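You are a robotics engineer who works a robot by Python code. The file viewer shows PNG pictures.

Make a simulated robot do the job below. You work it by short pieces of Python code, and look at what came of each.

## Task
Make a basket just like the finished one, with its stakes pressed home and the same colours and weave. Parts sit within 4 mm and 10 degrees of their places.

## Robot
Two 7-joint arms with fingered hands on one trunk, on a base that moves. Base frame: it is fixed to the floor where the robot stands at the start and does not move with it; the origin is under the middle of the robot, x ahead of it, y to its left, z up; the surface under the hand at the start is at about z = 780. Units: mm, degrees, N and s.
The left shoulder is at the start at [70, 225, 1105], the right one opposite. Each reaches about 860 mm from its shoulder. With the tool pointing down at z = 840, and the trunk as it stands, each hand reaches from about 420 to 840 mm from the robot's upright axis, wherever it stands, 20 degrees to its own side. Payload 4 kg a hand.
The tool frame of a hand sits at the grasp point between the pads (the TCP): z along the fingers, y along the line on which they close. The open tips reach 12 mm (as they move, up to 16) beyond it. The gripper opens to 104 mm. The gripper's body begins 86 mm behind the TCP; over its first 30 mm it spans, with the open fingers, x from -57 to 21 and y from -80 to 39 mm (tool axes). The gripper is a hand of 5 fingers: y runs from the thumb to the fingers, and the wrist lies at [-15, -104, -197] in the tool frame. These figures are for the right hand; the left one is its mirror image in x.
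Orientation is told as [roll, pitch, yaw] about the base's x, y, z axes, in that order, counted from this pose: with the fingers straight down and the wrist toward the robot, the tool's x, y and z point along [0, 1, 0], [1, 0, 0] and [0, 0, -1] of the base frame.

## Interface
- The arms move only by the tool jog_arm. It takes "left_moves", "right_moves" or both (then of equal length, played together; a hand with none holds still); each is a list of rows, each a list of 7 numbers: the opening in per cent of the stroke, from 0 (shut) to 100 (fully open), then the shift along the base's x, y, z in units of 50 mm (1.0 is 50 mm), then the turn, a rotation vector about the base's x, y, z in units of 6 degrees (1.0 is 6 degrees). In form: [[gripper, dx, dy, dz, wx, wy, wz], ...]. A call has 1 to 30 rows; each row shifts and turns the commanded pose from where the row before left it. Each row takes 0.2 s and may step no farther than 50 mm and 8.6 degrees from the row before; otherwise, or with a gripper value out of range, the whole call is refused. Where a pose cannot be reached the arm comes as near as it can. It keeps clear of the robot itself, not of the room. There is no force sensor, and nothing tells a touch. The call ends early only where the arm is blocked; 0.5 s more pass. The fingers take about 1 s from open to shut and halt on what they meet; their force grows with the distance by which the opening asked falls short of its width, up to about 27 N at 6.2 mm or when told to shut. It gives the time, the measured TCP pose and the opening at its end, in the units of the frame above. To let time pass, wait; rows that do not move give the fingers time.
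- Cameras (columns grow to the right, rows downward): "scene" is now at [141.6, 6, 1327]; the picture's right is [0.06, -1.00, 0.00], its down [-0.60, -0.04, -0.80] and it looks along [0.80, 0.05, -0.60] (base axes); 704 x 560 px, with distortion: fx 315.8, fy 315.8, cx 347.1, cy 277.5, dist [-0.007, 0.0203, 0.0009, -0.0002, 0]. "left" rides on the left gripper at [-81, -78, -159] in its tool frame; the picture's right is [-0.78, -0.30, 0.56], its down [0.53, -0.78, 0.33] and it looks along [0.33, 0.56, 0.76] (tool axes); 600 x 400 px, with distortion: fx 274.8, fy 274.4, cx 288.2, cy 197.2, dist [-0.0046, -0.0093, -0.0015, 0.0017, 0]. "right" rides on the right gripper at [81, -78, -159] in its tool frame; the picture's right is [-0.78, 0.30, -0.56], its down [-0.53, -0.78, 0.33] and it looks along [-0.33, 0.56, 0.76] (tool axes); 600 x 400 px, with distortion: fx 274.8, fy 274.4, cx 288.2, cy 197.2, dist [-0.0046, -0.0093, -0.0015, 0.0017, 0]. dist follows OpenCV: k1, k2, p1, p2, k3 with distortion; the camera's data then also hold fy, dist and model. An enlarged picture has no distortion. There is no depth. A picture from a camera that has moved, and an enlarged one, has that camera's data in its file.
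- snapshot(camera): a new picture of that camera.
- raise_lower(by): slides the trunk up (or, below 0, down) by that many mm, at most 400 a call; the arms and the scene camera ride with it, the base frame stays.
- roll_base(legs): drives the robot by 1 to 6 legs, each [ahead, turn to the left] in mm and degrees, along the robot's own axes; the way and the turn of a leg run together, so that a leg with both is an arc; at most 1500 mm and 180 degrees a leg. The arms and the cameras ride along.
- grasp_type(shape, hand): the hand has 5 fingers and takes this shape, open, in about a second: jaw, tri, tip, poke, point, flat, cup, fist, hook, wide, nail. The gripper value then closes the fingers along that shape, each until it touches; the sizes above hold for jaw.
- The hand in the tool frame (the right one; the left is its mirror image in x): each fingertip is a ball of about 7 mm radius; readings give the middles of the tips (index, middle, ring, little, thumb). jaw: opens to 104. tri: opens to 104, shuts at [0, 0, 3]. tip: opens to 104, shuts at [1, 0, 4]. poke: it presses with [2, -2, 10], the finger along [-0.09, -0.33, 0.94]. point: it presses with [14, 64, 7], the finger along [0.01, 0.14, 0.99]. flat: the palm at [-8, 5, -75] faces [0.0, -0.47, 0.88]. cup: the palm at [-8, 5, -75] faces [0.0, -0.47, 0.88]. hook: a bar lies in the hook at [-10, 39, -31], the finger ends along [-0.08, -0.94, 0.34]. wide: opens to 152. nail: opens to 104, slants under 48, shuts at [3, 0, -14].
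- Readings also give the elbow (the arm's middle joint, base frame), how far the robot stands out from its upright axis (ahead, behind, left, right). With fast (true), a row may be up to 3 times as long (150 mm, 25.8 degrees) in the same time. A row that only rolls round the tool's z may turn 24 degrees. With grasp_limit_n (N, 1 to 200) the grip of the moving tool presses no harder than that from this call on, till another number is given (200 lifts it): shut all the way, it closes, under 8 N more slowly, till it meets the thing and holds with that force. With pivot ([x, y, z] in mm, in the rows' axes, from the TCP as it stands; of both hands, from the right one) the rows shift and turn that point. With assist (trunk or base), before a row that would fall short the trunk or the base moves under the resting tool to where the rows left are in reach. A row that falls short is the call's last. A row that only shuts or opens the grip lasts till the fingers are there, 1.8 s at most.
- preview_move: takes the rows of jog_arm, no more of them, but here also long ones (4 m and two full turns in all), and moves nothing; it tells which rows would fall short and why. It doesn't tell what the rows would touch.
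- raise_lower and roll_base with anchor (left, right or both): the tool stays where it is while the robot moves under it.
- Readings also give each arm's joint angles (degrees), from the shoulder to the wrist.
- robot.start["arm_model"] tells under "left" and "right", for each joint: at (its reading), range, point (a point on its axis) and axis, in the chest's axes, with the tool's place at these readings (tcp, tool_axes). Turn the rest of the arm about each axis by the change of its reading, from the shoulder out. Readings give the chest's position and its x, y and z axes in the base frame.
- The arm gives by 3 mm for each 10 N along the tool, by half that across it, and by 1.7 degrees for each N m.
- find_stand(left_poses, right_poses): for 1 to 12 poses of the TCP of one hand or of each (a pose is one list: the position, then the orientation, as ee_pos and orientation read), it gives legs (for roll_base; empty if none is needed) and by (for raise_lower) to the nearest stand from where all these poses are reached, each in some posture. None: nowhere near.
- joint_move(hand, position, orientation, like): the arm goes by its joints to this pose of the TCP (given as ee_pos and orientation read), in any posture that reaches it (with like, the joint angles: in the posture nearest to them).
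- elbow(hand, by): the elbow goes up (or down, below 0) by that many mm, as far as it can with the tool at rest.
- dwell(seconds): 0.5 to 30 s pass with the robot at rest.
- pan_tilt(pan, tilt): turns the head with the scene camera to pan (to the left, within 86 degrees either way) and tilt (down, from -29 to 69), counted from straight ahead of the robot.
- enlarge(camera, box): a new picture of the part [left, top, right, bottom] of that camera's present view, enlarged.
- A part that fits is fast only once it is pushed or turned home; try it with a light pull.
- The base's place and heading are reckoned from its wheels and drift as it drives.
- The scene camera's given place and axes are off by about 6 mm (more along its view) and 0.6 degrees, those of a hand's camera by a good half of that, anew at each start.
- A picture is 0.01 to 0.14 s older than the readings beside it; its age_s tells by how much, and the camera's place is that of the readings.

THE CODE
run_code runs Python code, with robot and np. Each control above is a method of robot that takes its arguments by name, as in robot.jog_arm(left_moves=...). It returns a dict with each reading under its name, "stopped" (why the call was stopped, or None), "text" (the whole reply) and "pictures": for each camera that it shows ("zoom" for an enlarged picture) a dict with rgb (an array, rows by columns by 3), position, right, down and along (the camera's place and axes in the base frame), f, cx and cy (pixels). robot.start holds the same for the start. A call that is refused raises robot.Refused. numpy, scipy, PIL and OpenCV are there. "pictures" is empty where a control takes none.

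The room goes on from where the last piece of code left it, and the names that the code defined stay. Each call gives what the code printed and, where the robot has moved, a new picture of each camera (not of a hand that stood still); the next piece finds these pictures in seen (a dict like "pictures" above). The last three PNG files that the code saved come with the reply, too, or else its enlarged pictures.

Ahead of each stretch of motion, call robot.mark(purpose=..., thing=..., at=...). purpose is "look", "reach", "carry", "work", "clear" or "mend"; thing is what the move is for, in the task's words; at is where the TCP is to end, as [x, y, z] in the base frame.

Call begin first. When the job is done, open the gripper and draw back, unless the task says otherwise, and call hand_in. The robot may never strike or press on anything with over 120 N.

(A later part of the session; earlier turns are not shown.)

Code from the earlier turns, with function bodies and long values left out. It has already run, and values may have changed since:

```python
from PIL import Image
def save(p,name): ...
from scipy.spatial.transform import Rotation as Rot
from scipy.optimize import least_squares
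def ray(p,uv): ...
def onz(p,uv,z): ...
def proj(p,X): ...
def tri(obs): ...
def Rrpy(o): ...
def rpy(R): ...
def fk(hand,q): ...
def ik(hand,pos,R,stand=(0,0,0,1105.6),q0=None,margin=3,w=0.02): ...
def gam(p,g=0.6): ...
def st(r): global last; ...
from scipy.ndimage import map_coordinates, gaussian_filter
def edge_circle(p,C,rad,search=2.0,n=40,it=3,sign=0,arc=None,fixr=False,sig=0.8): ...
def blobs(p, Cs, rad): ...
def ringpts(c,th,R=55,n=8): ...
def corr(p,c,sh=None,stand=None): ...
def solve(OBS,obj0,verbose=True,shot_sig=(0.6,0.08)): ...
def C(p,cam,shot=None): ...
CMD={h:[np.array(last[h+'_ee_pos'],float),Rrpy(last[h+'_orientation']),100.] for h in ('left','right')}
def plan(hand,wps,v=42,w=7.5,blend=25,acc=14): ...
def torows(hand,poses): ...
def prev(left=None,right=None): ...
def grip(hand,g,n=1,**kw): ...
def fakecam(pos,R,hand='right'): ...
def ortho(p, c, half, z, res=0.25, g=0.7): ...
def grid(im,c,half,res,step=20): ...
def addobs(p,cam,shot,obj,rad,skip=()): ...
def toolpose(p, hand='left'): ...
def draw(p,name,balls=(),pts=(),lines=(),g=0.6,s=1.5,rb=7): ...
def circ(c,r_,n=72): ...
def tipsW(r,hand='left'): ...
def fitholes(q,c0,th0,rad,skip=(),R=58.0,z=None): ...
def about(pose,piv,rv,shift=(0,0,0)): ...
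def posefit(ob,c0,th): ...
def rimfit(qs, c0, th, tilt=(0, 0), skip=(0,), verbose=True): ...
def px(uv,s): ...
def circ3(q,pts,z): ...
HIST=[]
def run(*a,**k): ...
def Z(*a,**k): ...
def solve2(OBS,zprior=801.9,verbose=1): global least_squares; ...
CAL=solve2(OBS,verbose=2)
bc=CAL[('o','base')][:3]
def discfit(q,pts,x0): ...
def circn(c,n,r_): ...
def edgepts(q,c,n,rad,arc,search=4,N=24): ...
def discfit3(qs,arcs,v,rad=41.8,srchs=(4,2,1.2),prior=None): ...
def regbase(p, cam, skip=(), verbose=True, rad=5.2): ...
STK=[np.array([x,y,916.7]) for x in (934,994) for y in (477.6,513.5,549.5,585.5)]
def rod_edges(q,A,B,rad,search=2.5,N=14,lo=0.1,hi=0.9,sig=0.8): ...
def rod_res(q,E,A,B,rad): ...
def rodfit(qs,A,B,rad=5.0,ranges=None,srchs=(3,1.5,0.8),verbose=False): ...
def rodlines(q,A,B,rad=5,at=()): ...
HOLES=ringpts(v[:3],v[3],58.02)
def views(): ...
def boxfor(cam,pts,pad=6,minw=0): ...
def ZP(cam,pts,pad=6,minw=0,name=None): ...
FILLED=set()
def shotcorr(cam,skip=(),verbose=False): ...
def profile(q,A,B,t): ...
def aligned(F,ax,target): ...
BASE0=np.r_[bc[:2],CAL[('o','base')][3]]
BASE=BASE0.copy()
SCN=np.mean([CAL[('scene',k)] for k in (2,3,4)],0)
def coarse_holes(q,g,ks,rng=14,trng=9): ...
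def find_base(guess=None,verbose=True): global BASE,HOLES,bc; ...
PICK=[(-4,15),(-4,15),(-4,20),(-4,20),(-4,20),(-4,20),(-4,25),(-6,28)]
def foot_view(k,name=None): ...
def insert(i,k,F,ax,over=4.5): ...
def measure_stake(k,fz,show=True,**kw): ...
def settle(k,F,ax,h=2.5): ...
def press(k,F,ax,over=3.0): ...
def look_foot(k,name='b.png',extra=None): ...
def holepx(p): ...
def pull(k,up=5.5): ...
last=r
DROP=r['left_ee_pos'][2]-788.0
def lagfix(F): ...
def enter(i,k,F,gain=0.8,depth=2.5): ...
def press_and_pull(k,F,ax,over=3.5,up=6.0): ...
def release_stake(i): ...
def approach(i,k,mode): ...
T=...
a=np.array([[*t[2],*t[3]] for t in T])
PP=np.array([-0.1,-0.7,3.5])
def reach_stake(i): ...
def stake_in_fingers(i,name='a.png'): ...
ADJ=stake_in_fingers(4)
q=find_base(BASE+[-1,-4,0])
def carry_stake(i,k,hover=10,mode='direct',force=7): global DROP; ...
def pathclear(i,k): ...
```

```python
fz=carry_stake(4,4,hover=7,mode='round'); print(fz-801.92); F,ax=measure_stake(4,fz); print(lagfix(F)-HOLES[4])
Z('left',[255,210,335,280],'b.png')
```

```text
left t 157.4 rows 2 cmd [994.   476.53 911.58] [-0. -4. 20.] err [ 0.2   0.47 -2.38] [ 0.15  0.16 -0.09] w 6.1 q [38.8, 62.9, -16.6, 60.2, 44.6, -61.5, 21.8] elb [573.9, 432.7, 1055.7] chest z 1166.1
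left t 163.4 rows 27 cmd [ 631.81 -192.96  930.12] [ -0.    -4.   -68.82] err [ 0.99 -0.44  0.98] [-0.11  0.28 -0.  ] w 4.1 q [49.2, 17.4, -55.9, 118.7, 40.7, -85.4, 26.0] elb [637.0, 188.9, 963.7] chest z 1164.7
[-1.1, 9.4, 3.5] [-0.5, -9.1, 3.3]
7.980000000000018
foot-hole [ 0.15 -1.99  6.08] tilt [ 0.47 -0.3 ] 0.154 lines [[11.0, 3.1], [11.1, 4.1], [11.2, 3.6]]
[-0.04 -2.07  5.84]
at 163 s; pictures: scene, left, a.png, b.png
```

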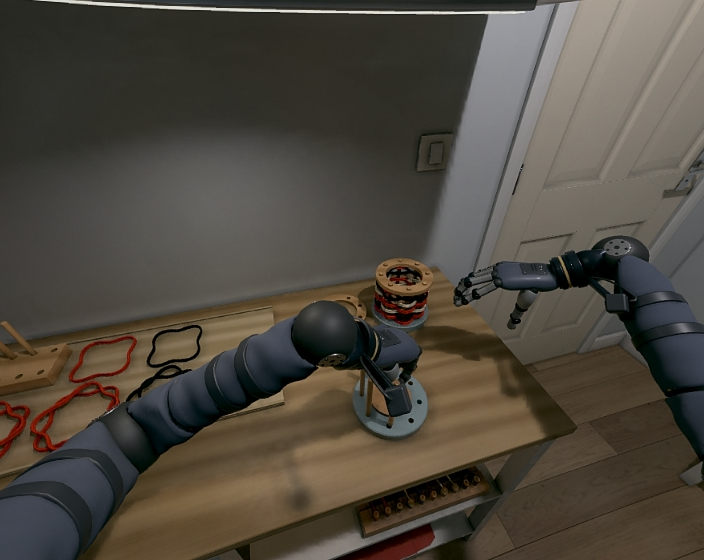

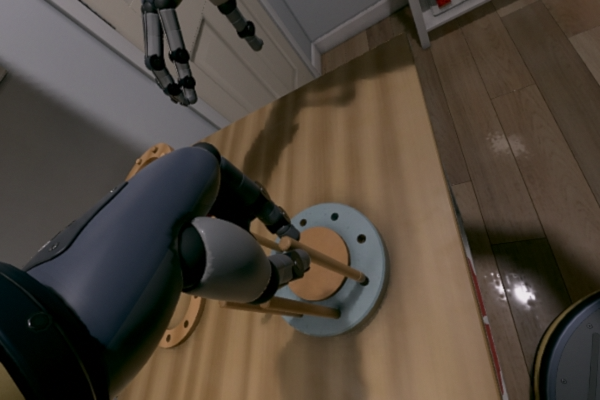

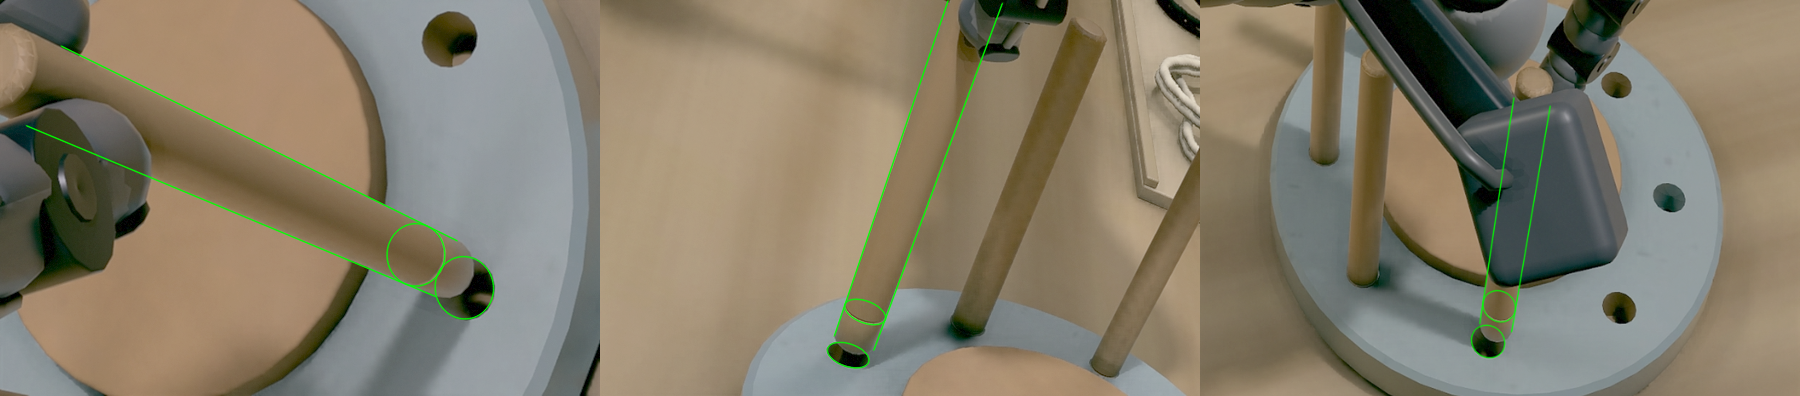

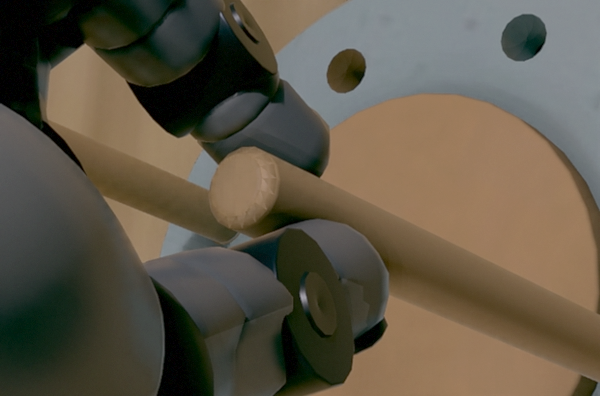

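```python
F,ax=enter(4,4,lagfix(F)-[0,0.2,0],gain=0.9,depth=2.8); print(last['left_fingertips'][0],last['left_fingertips'][4])
```

```text
left t 164.5 rows 4 cmd [ 631.85 -190.91  921.48] [ -0.    -4.   -68.82] err [ 0.85 -1.29 -1.38] [-0.11  0.28 -0.  ] w 4.1 q [48.1, 18.1, -56.4, 118.8, 39.8, -84.3, 25.7] elb [630.0, 194.8, 960.1] chest z 1164.7
foot-hole [-0.38 -0.03 -3.3 ] tilt [ 0.72 -0.27] 0.141 lines [[12.5, 3.0], [12.5, 4.1], [13.0, 3.3]]
[-1.1, 9.4, 3.5] [-0.5, -9.1, 3.3]
at 165 s; pictures: scene, left, a.png
```

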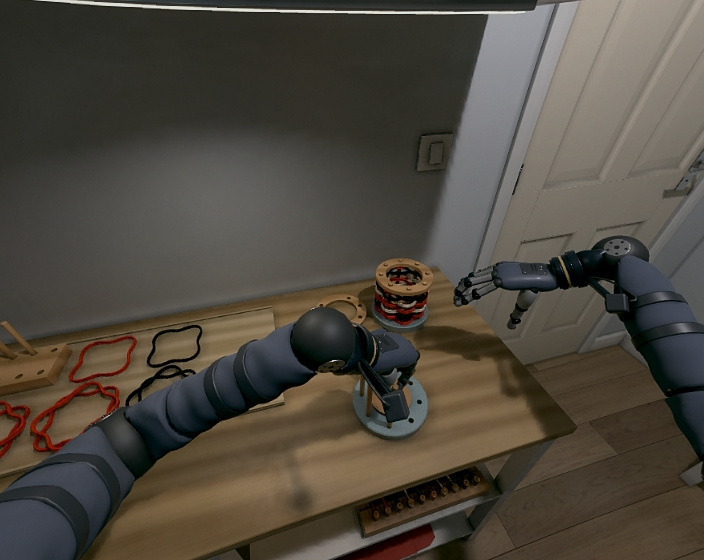

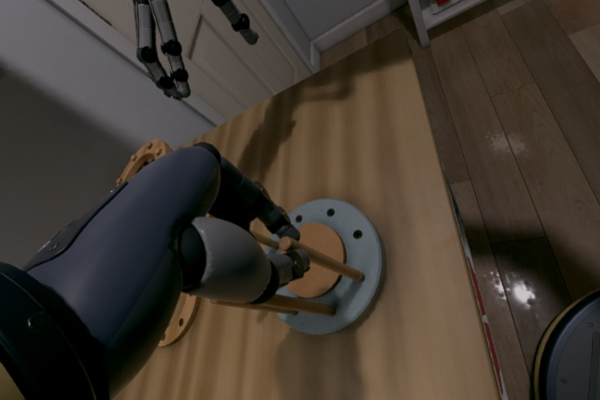

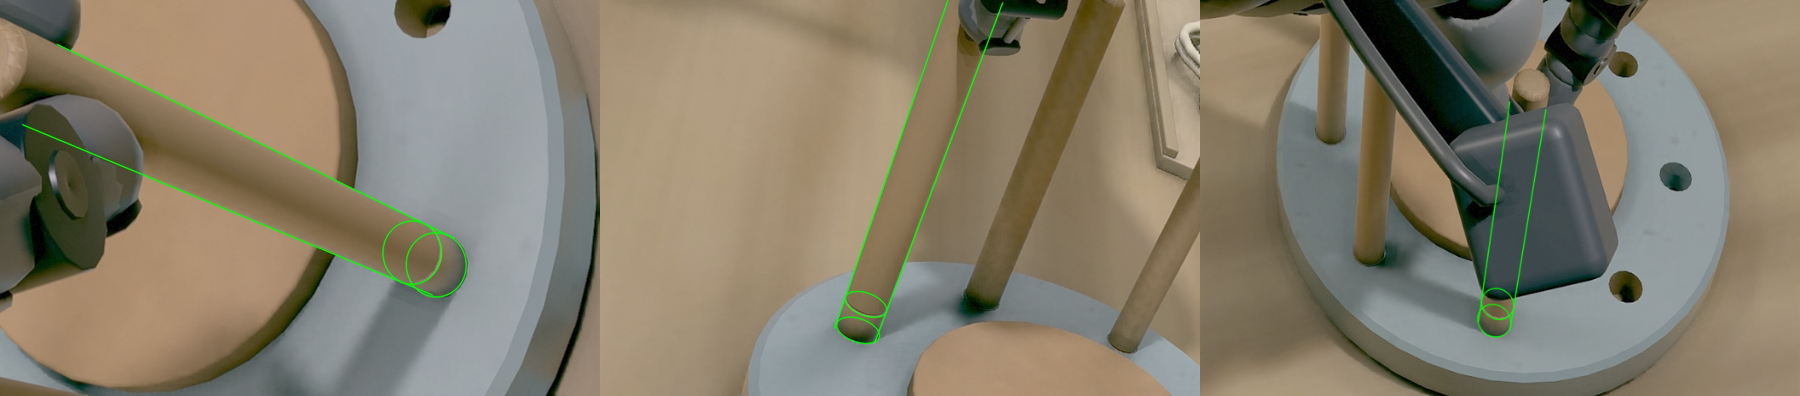

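```python
press_and_pull(4,F,ax,over=3.0,up=5.5)
```

```text
left t 166.0 rows 5 cmd [ 631.25 -190.58  907.78] [ -0.    -4.   -68.82] err [ 1.35 -1.22  1.92] [-0.2   0.24 -0.  ] w 4.1 q [46.6, 18.7, -57.1, 118.5, 38.7, -82.6, 25.2] elb [623.6, 196.8, 953.6] chest z 1164.8
[[-1.1, 9.4, 3.5], [7.9, -3.1, -58.2]] [-0.5, -9.1, 3.3]
left t 166.7 rows 2 cmd [ 631.25 -190.58  913.28] [ -0.    -4.   -68.82] err [ 1.85  0.78 -2.98] [0.02 0.22 0.01] w 4.0 q [46.9, 18.8, -57.0, 118.8, 39.0, -83.2, 25.3] elb [626.0, 197.8, 952.2] chest z 1164.6
[[-1.1, 9.4, 3.5], [7.9, -3.1, -58.2]] [-0.5, -9.1, 3.3]
at 167 s; pictures: scene, left, b.png
```

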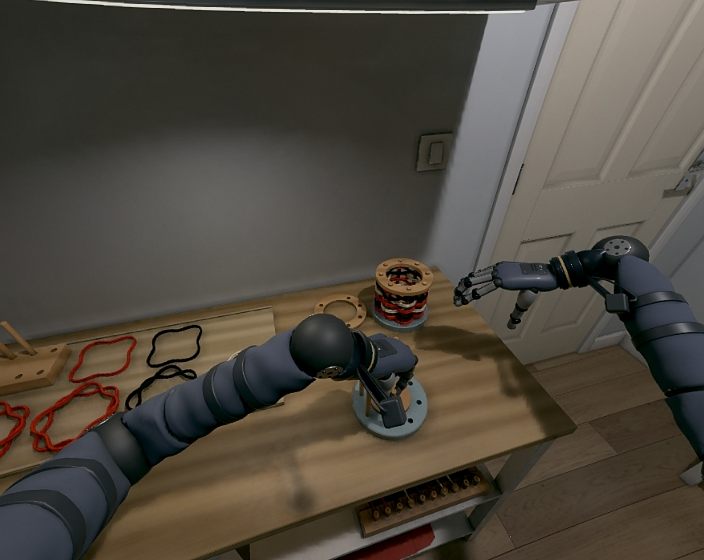

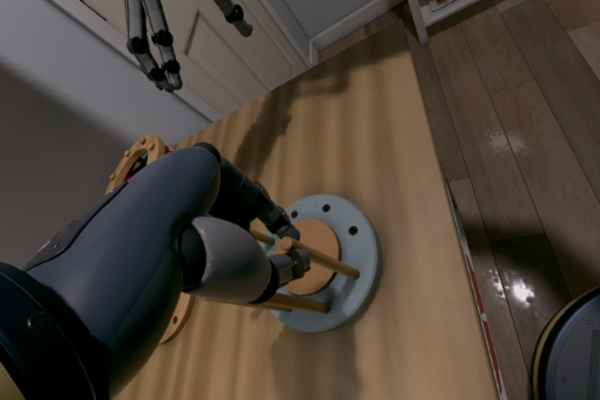

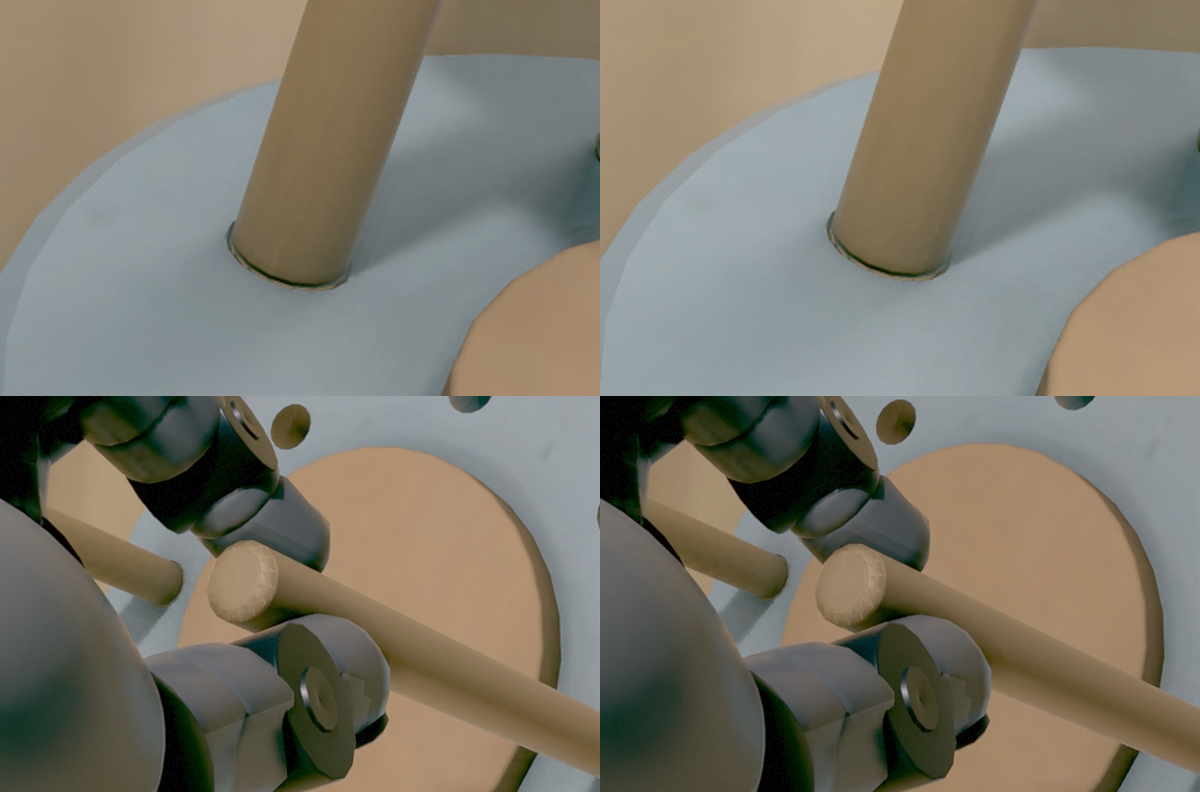

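```python
release_stake(4); reach_stake(5); ADJ=stake_in_fingers(5); q=find_base()
```

```text
left t 173.4 rows 24 cmd [993.62 514.23 910.5 ] [-0. -4. 20.] err [ 0.28  0.67 -2.4 ] [-0.2   0.25 -0.21] w 25.8 q [42.2, 63.1, -16.4, 51.9, 47.5, -59.1, 13.7] elb [578.5, 431.0, 1062.8] chest z 1164.7
[0.2, 21.1, 3.9] [0.0, -20.2, 3.7]
stake top - pinch point [-0.88 -0.89  0.  ] in tool [-0.54 -1.13 -0.07] 0.12 TCP z 909.8
base [ 684.61 -214.76  -24.57] holes 3 0.03 moved [  3.91 -22.26 -11.42] disc [ 1.1  -0.08  8.  ] 0.09
at 173 s; pictures: scene, left, a.png
```

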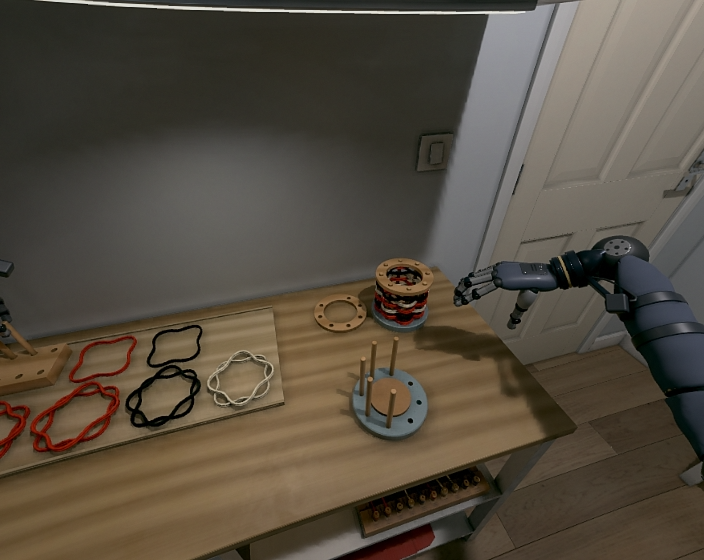

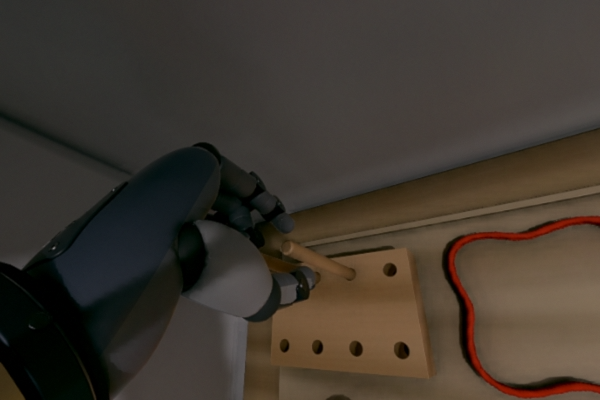

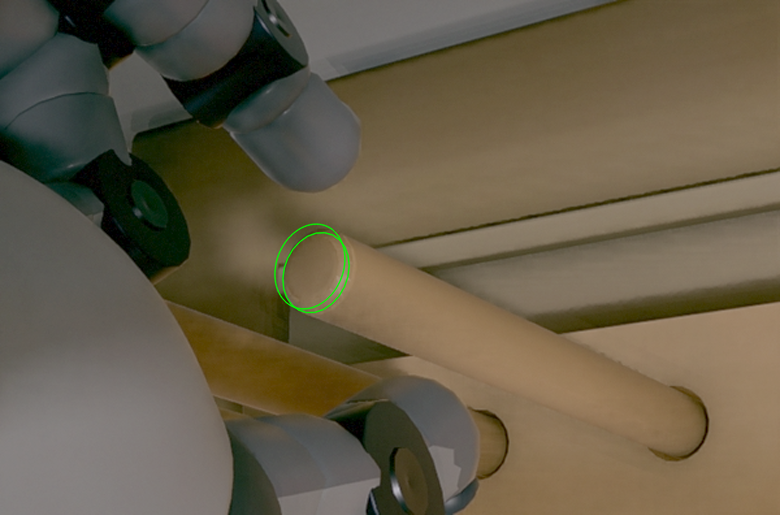

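```python
DOFF=Rot.from_euler('z',-BASE[2],degrees=True).apply([1.09,-0.03,0])
def base_model(cpos,b,skip=(),zr=(5,45),disc=True):
    c=np.r_[b[:2],801.92]; H=ringpts(c,b[2],58.02); X=[];N=[]
    if disc:
        d=c+Rot.from_euler('z',b[2],degrees=True).apply(DOFF)+[0,0,8]; a0=np.arctan2(*(d-cpos)[1::-1]); a=a0+np.radians(np.linspace(-80,80,30)); u=np.stack([np.cos(a),np.sin(a),0*a],1); X+=list(d+41.8*u); N+=list(u)
    for k in range(8):
        if k in FILLED:
            n=np.cross([0,0,1],H[k]-cpos); n/=np.linalg.norm(n)
            for z in np.linspace(*zr,6):
                for sd in (-1,1): X.append(H[k]+[0,0,z]+sd*5*n); N.append(sd*n)
        elif k not in skip:
            a=np.linspace(0,2*np.pi,16,endpoint=False); u=np.stack([np.cos(a),np.sin(a),0*a],1); X+=list(H[k]+5.2*u); N+=list(u)
    return np.array(X),np.array(N)
def find_edges(q,X,N,sr,sig=0.9):
    im=gaussian_filter(np.sqrt(q['rgb'].astype(float)),(sig,sig,0)); h,w=im.shape[:2]; s=np.linspace(-sr,sr,41)
    uv=proj(q,(X[:,None]+N[:,None]*s[None,:,None]).reshape(-1,3)).reshape(len(X),-1,2)
    ok=((uv[...,0]>1)&(uv[...,0]<w-2)&(uv[...,1]>1)&(uv[...,1]<h-2)).all(1)
    v=np.stack([map_coordinates(im[...,c],[uv[...,1],uv[...,0]],order=1,mode='nearest') for c in range(3)],-1); g=np.linalg.norm(np.gradient(v,axis=1),axis=2)
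    j=g[:,1:-1].argmax(1)+1; ii=np.arange(len(X)); den=g[ii,j-1]-2*g[ii,j]+g[ii,j+1]; off=np.where(den<-1e-9,0.5*(g[ii,j-1]-g[ii,j+1])/np.minimum(den,-1e-9),0).clip(-1,1)
    E=X+N*(s[j]+off*(s[1]-s[0]))[:,None]; ok&=(j>1)&(j<39)
    e=proj(q,E); T=np.cross(N,[0,0,1.]); T[np.abs(X[:,2]-801.92-np.where(X[:,2]>809.9,8,0))>0.05]=[0,0,1]
    t=proj(q,E+T*0.1)-e; t/=np.linalg.norm(t,axis=1)[:,None]; n=np.stack([-t[:,1],t[:,0]],1)
    sc=q['f']/np.linalg.norm(E-q['position'],axis=1)
    return e,n/sc[:,None],ok
def shotcorr(cam,skip=(),verbose=False,p=None):
    p=p or ZP(cam,circ(bc,68,16),2); s=np.zeros(6); X,N=base_model(p['position'],BASE,skip)
    for sr in (2.5,1.5,0.8):
        e,n,ok=find_edges(corr(p,CAL[cam],s),X,N,sr)
        f=lambda s: np.r_[(((proj(corr(p,CAL[cam],s),X)-e)*n).sum(1))[ok]/0.15,s/[.6,.6,.6,.08,.08,.08]*0.5]
        so=least_squares(f,s,loss='cauchy'); s=so.x
    res=np.abs(so.fun[:-6])*0.15
    if verbose: print(cam,'corr',s,'inliers',(res<0.3).sum(),'of',len(X),'median',np.median(res).round(3))
    return s,(res<0.3).sum()
def fit_base(q,g,srs=(4,2.5,1.5,0.8),**kw):
    b=np.array(g,float)
    for sr in srs:
        X,N=base_model(q['position'],b,**kw); e,n,ok=find_edges(q,X,N,sr)
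        f=lambda v: (((proj(q,base_model(q['position'],v,**kw)[0])-e)*n).sum(1))[ok]
        so=least_squares(f,b,loss='cauchy',f_scale=max(0.15,sr/8)); b=so.x
    return b,(np.abs(so.fun)<0.3).sum(),len(X),np.median(np.abs(so.fun)).round(3)
q=corr(ZP('scene',circ(bc,85,16),2),CAL['scene'],SCN)
print(BASE,fit_base(q,BASE+[1,-1,1]))
print(SCN)
for c in ['scene','right']: shotcorr(c,verbose=True); shotcorr(c,skip=(5,6,7),verbose=True)
s=shotcorr('right')[0]; q=corr(ZP('right',circ(bc,85,16),2),CAL['right'],s); draw(q,'b.png',pts=base_model(q['position'],BASE)[0],s=1.5)
```

```text
[ 684.61 -214.76  -24.57] (array([ 684.61, -214.76,  -24.58]), np.int64(129), 138, np.float64(0.097))
[0.03 0.04 0.01 0.01 0.   0.  ]
scene corr [ 0.26  0.05  0.49  0.02  0.03 -0.01] inliers 122 of 138 median 0.093
scene corr [-0.32  0.39  0.65  0.01 -0.   -0.03] inliers 74 of 90 median 0.099
right corr [ 0.53 -0.98 -1.54  0.22 -0.01  0.07] inliers 100 of 138 median 0.096
right corr [ 0.93  0.14  0.58  0.02  0.35 -0.14] inliers 62 of 90 median 0.107
at 173 s; pictures: b.png
```

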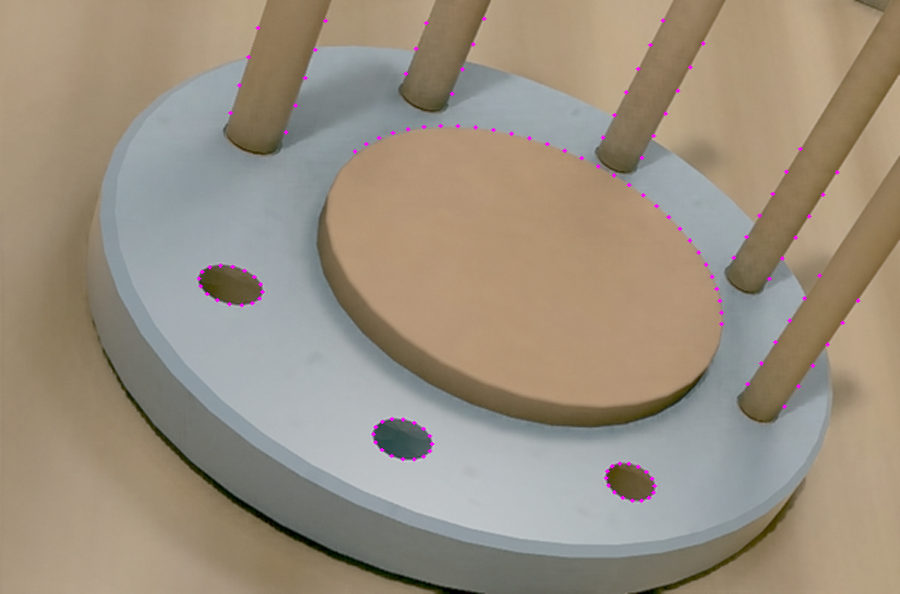

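```python
for c in ['scene','right']:
    p=ZP(c,circ(bc,68,16),2); a=shotcorr(c,p=p)[0]; b=shotcorr(c,skip=(5,6,7),p=p)[0]
    print(c,np.round([onz(corr(p,CAL[c],b),proj(corr(p,CAL[c],a),HOLES[k]),801.92)-HOLES[k] for k in (5,6,7)],2)[:,:2].tolist())
def find_base(guess=None,verbose=True,**kw):
    global BASE,bc,HOLES
    g=BASE if guess is None else np.array(guess,float); c0=np.r_[g[:2],801.92]
    q=corr(ZP('scene',circ(c0,88,16),2),CAL['scene'],SCN); best=None
    for d in [(0,0,0),(4,0,0),(-4,0,0),(0,4,0),(0,-4,0),(0,0,4),(0,0,-4)]:
        o=fit_base(q,g+d,**kw)
        if best is None or o[1]>best[1]: best=o
        if o[1]>0.85*o[2]: break
    BASE=best[0]; bc=np.r_[BASE[:2],801.92]; HOLES=ringpts(bc,BASE[2],58.02)
    if verbose: print('base',BASE,'inliers',best[1:],'moved',BASE-BASE0)
    return q
find_base(); print(HOLES[7], ADJ)
```

```text
scene [[-0.13, -0.02], [-0.09, -0.06], [-0.04, -0.07]]
right [[-0.25, 0.99], [-0.28, 0.69], [-0.26, 0.28]]
base [ 684.61 -214.86  -24.58] inliers (np.int64(131), 138, np.float64(0.099)) moved [  3.9  -22.36 -11.44]
[ 704.85 -269.23  801.92] [-0.88 -0.89  0.  ]
at 173 s; pictures: 630_zoom.png, 632_zoom.png, 634_zoom.png
```

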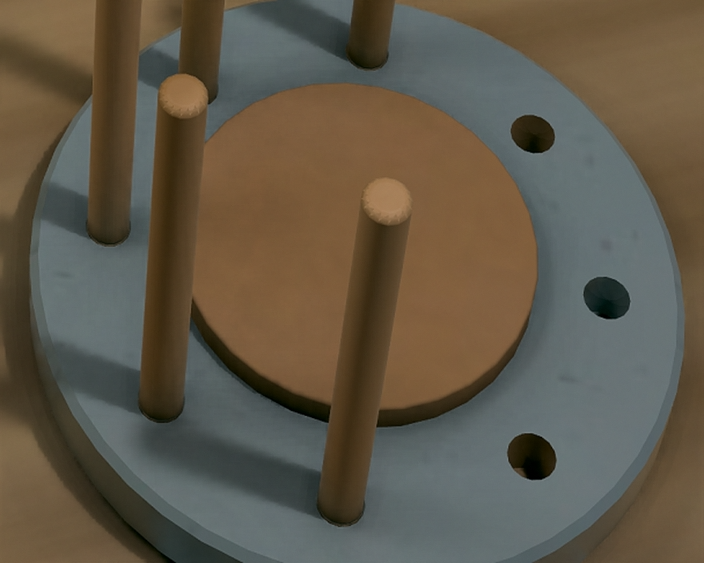

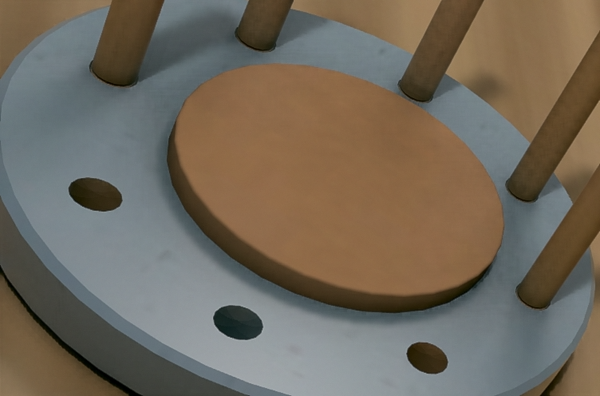

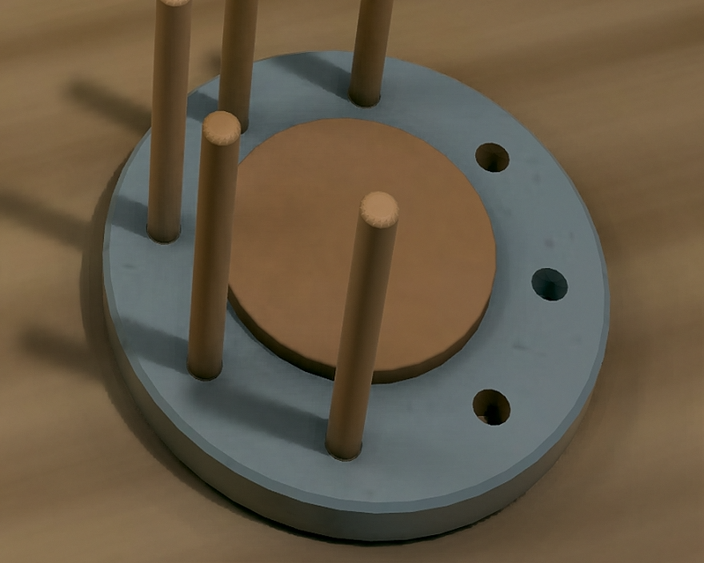

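```python
fz=carry_stake(5,7,hover=7,mode='over'); print(fz-801.92); F,ax=measure_stake(7,fz); print(lagfix(F)-HOLES[7])
Z('left',[255,210,335,280],'b.png')
```

```text
left t 175.1 rows 2 cmd [992.74 513.34 911.46] [-0. -4. 20.] err [ 1.26  0.56 -1.36] [-0.1   0.28 -0.2 ] w 4.6 q [42.1, 63.2, -16.4, 52.2, 47.4, -59.3, 14.0] elb [578.5, 431.0, 1062.8] chest z 1164.7
left t 182.4 rows 32 cmd [ 705.18 -269.85  931.02] [ -0.    -4.   -69.58] err [ 0.12  0.65 -1.42] [0.12 0.26 0.27] w 4.6 q [59.8, 10.0, -60.6, 93.9, 46.3, -73.7, 19.0] elb [656.0, 136.5, 1010.9] chest z 1168.5
[-1.1, 8.8, 3.9] [-1.0, -10.3, 2.9]
5.580000000000041
foot-hole [-2.04 -1.46  5.78] tilt [0.29 0.19] 0.114 lines [[13.2, 2.5], [13.1, 4.1], [13.8, 3.6]]
[-1.8  -2.09  6.74]
at 182 s; pictures: scene, left, a.png, b.png
```

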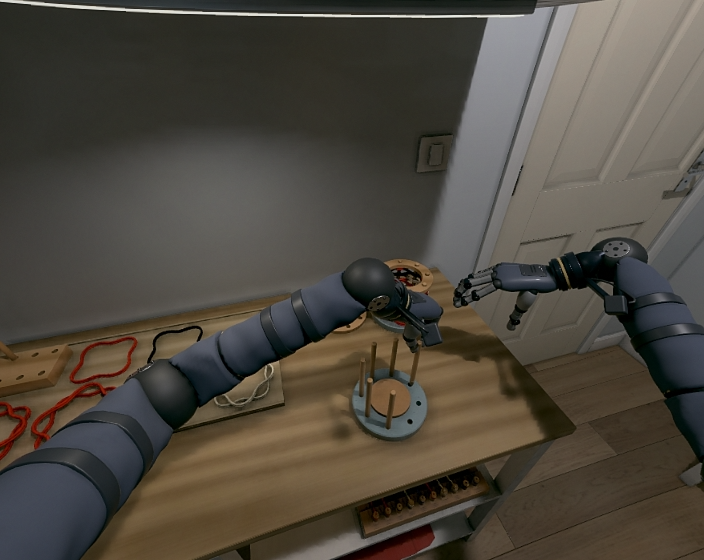

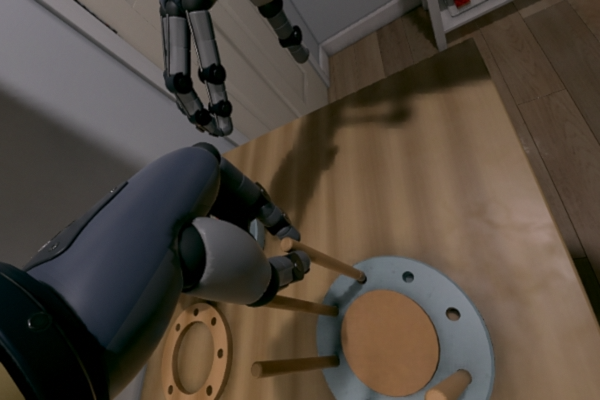

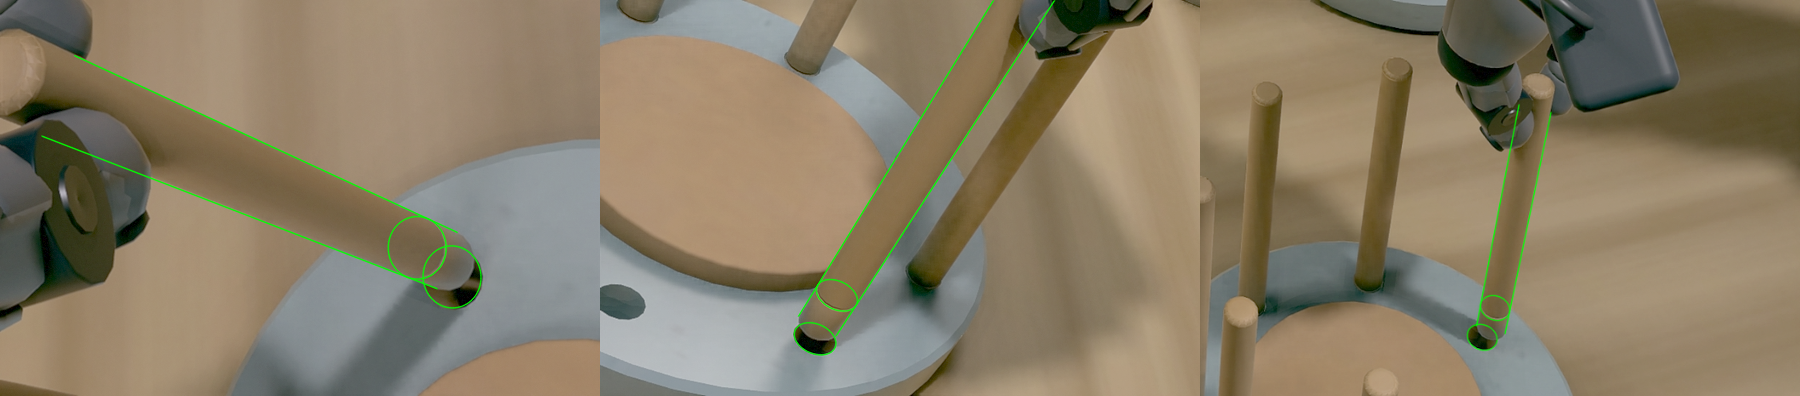

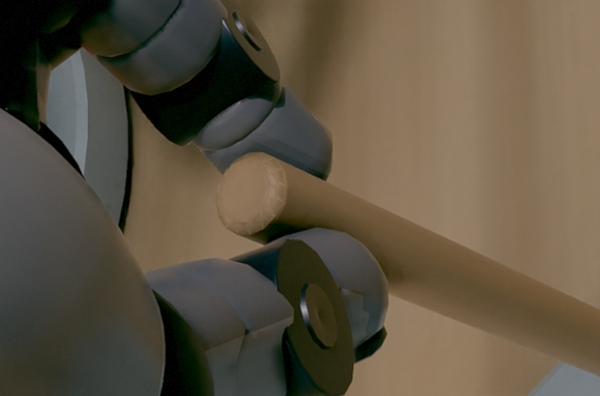

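```python
F,ax=enter(5,7,lagfix(F)-[0,0.0,0.4],gain=0.95,depth=2.6); print(last['left_fingertips'][0],last['left_fingertips'][4])
```

```text
left t 183.5 rows 4 cmd [ 706.89 -267.87  922.08] [ -0.    -4.   -69.58] err [-1.19  1.57 -1.48] [0.21 0.29 0.27] w 4.6 q [59.0, 10.5, -60.9, 93.7, 46.0, -72.7, 18.4] elb [654.8, 138.3, 1005.2] chest z 1168.5
foot-hole [ 0.2   0.69 -2.9 ] tilt [0.37 0.42] 0.099 lines [[12.7, 2.4], [12.7, 3.8], [13.3, 3.4]]
[-1.1, 8.8, 3.9] [-1.0, -10.3, 2.9]
at 184 s; pictures: scene, left, a.png
```

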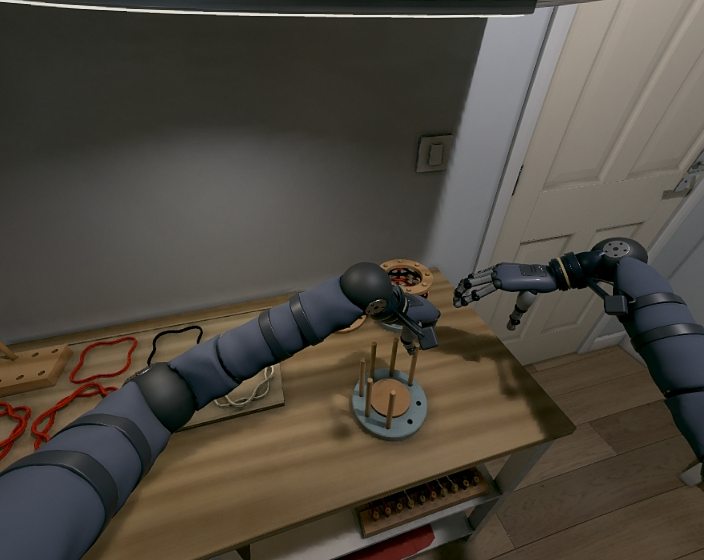

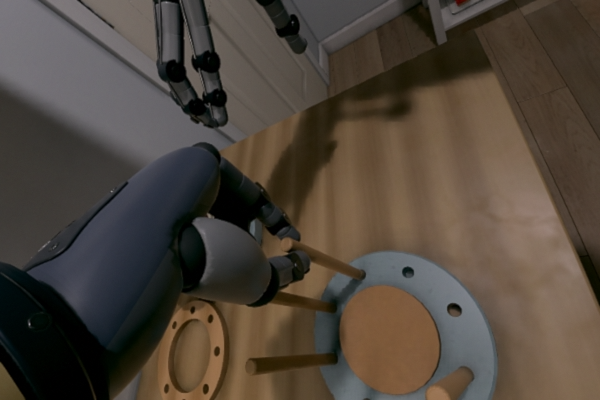

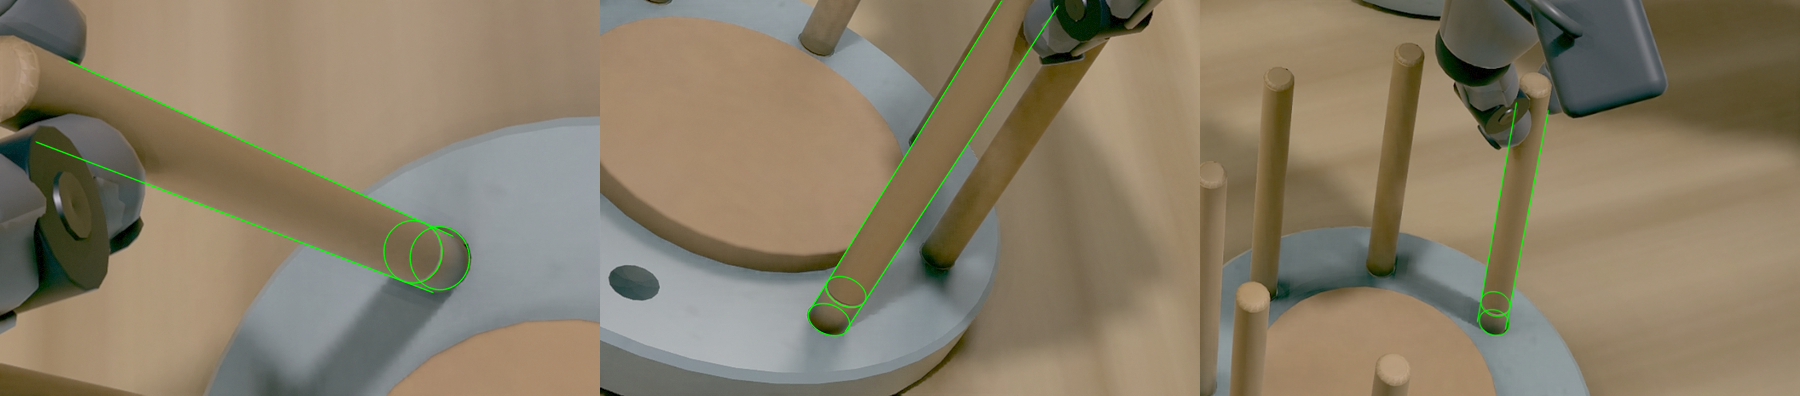

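```python
press_and_pull(7,F,ax,over=3.0,up=5.5)
```

```text
left t 184.7 rows 5 cmd [ 706.35 -268.76  907.98] [ -0.    -4.   -69.58] err [-0.65 -0.54  2.72] [0.02 0.22 0.27] w 4.6 q [57.9, 10.3, -61.5, 93.1, 45.0, -71.4, 18.2] elb [651.5, 141.8, 1002.7] chest z 1168.5
[[-1.1, 8.8, 3.9], [7.9, -1.6, -58.8]] [0.3, -10.3, 3.4]
left t 185.3 rows 2 cmd [ 706.35 -268.76  913.48] [ -0.    -4.   -69.58] err [-0.45 -1.44  0.52] [0.08 0.35 0.36] w 4.6 q [58.3, 10.2, -61.3, 93.2, 45.2, -72.0, 18.3] elb [652.5, 140.4, 1002.8] chest z 1168.4
[[-1.1, 8.8, 3.9], [7.9, -1.6, -58.8]] [-1.3, -9.9, 4.4]
at 185 s; pictures: scene, left, b.png
```

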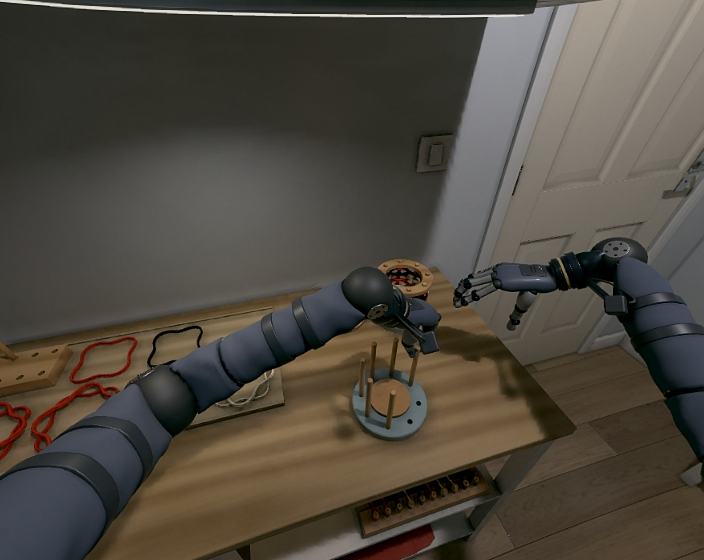

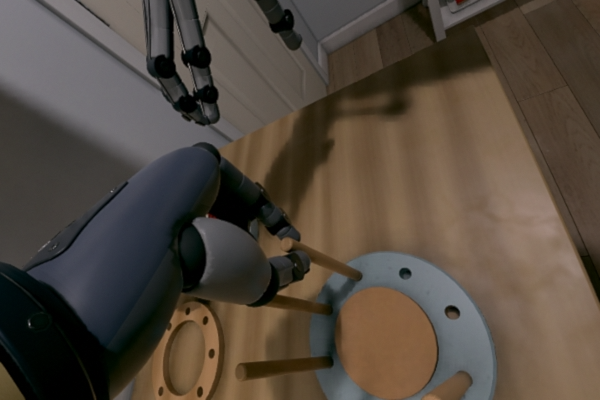

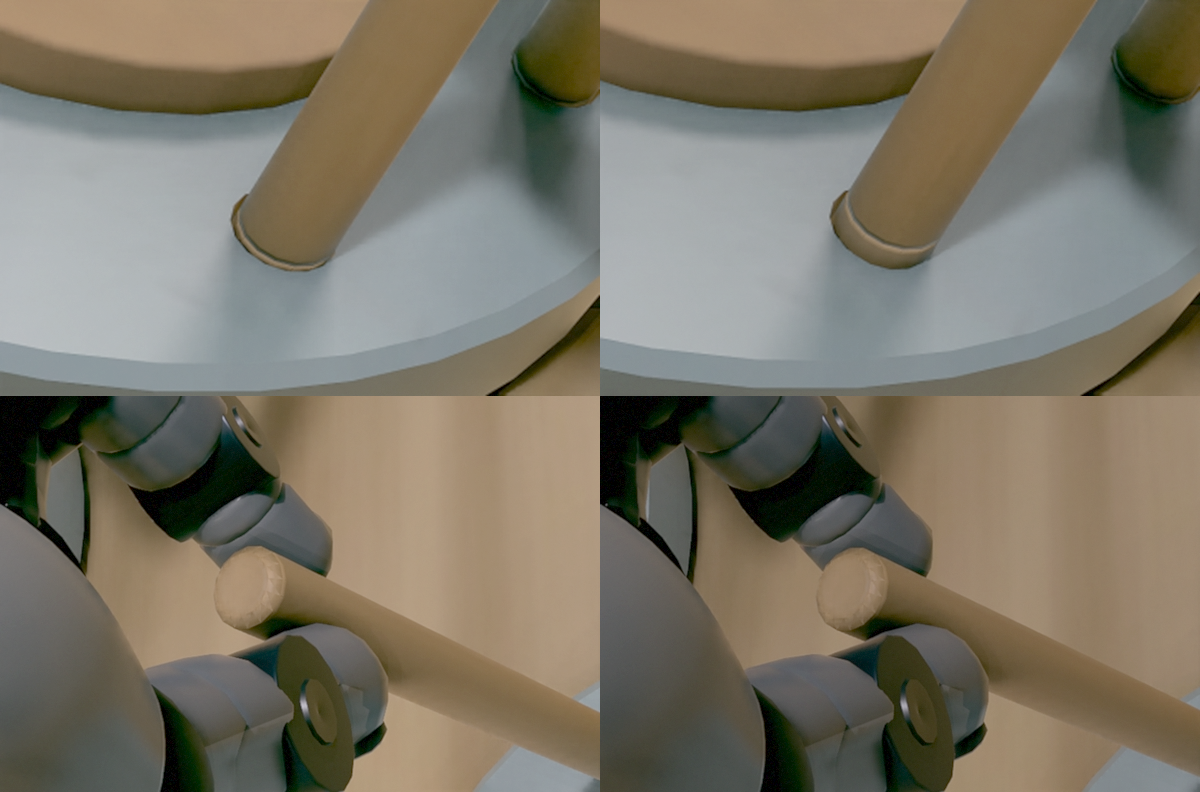

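```python
FILLED.discard(7)
p0=CMD['left'][0].copy(); R=CMD['left'][1]; p1=p0+[0,0.5,14.5]
robot.mark(purpose='work',thing='stake 6',at=p1.tolist())
run([(p0+(p1-p0)*t,R,0) for t in (0.35,0.75,1)])
F,ax=measure_stake(7,last['left_ee_pos'][2]-DROP); print(last['left_ee_pos'][2]-DROP-801.92, lagfix(F)-HOLES[7])
```

```text
left t 186.3 rows 3 cmd [ 706.35 -268.26  927.98] [ -0.    -4.   -69.58] err [-0.45 -0.74 -1.38] [-0.01  0.32  0.36] w 4.1 q [59.5, 10.1, -60.5, 93.9, 46.2, -73.5, 18.7] elb [653.0, 138.9, 1010.1] chest z 1168.5
foot-hole [-0.59  0.02  3.48] tilt [0.13 0.15] 0.118 lines [[13.9, 2.6], [13.8, 4.3], [14.5, 3.3]]
2.580000000000041 [-0.07  0.09  4.42]
at 186 s; pictures: scene, left, a.png
```

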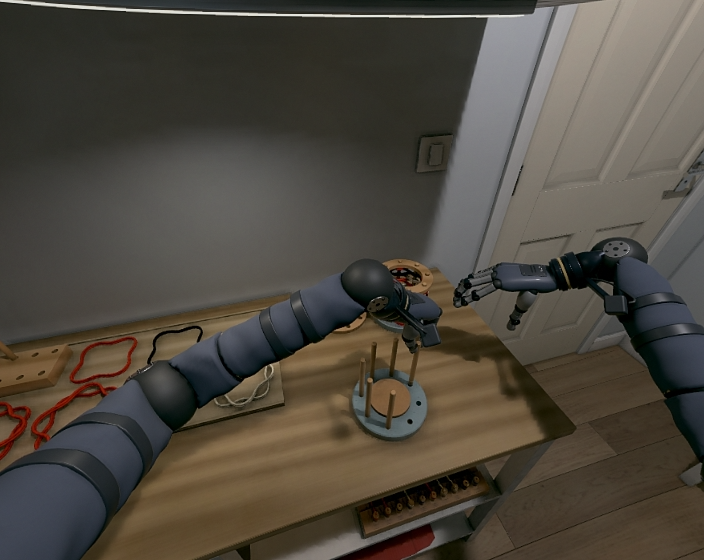

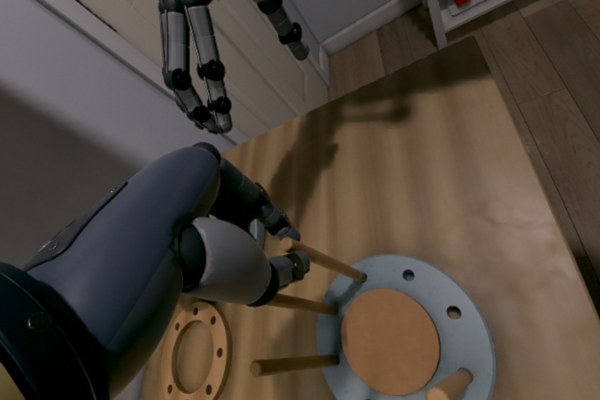

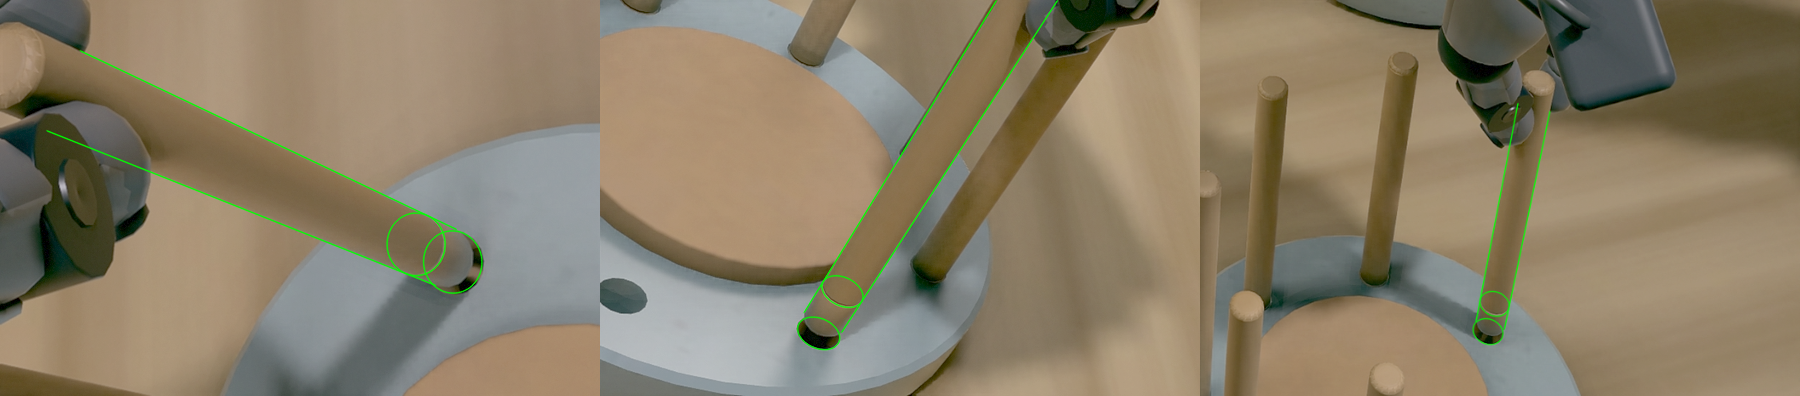

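```python
p0=CMD['left'][0].copy(); R=CMD['left'][1]; p1=np.r_[p0[:2]+[0.3,0.1],905.4]; k=7
robot.mark(purpose='work',thing='stake 6',at=p1.tolist())
r=run([(np.r_[p1[:2],z],R,0) for z in (925,921,916,911,907.5,905.4)]); print(r['left_fingertips'][0],r['left_fingertips'][4])
box=boxfor('right',[HOLES[k]-[0,0,4],HOLES[k]+[0,0,14]],6,50); a=Z('right',box); ga=Z('left',[255,210,335,280])
Image.fromarray(np.vstack([gam(a),gam(ga)])).save('b.png')
```

```text
left t 187.8 rows 6 cmd [ 706.65 -268.16  905.4 ] [ -0.    -4.   -69.58] err [-0.15 -1.14  3.5 ] [-0.13  0.06  0.38] w 4.2 q [57.6, 10.3, -61.3, 93.0, 44.7, -71.1, 18.0] elb [646.6, 142.6, 1000.1] chest z 1167.6
[-1.1, 8.8, 3.9] [-1.3, -9.9, 4.4]
at 188 s; pictures: scene, left, b.png
```

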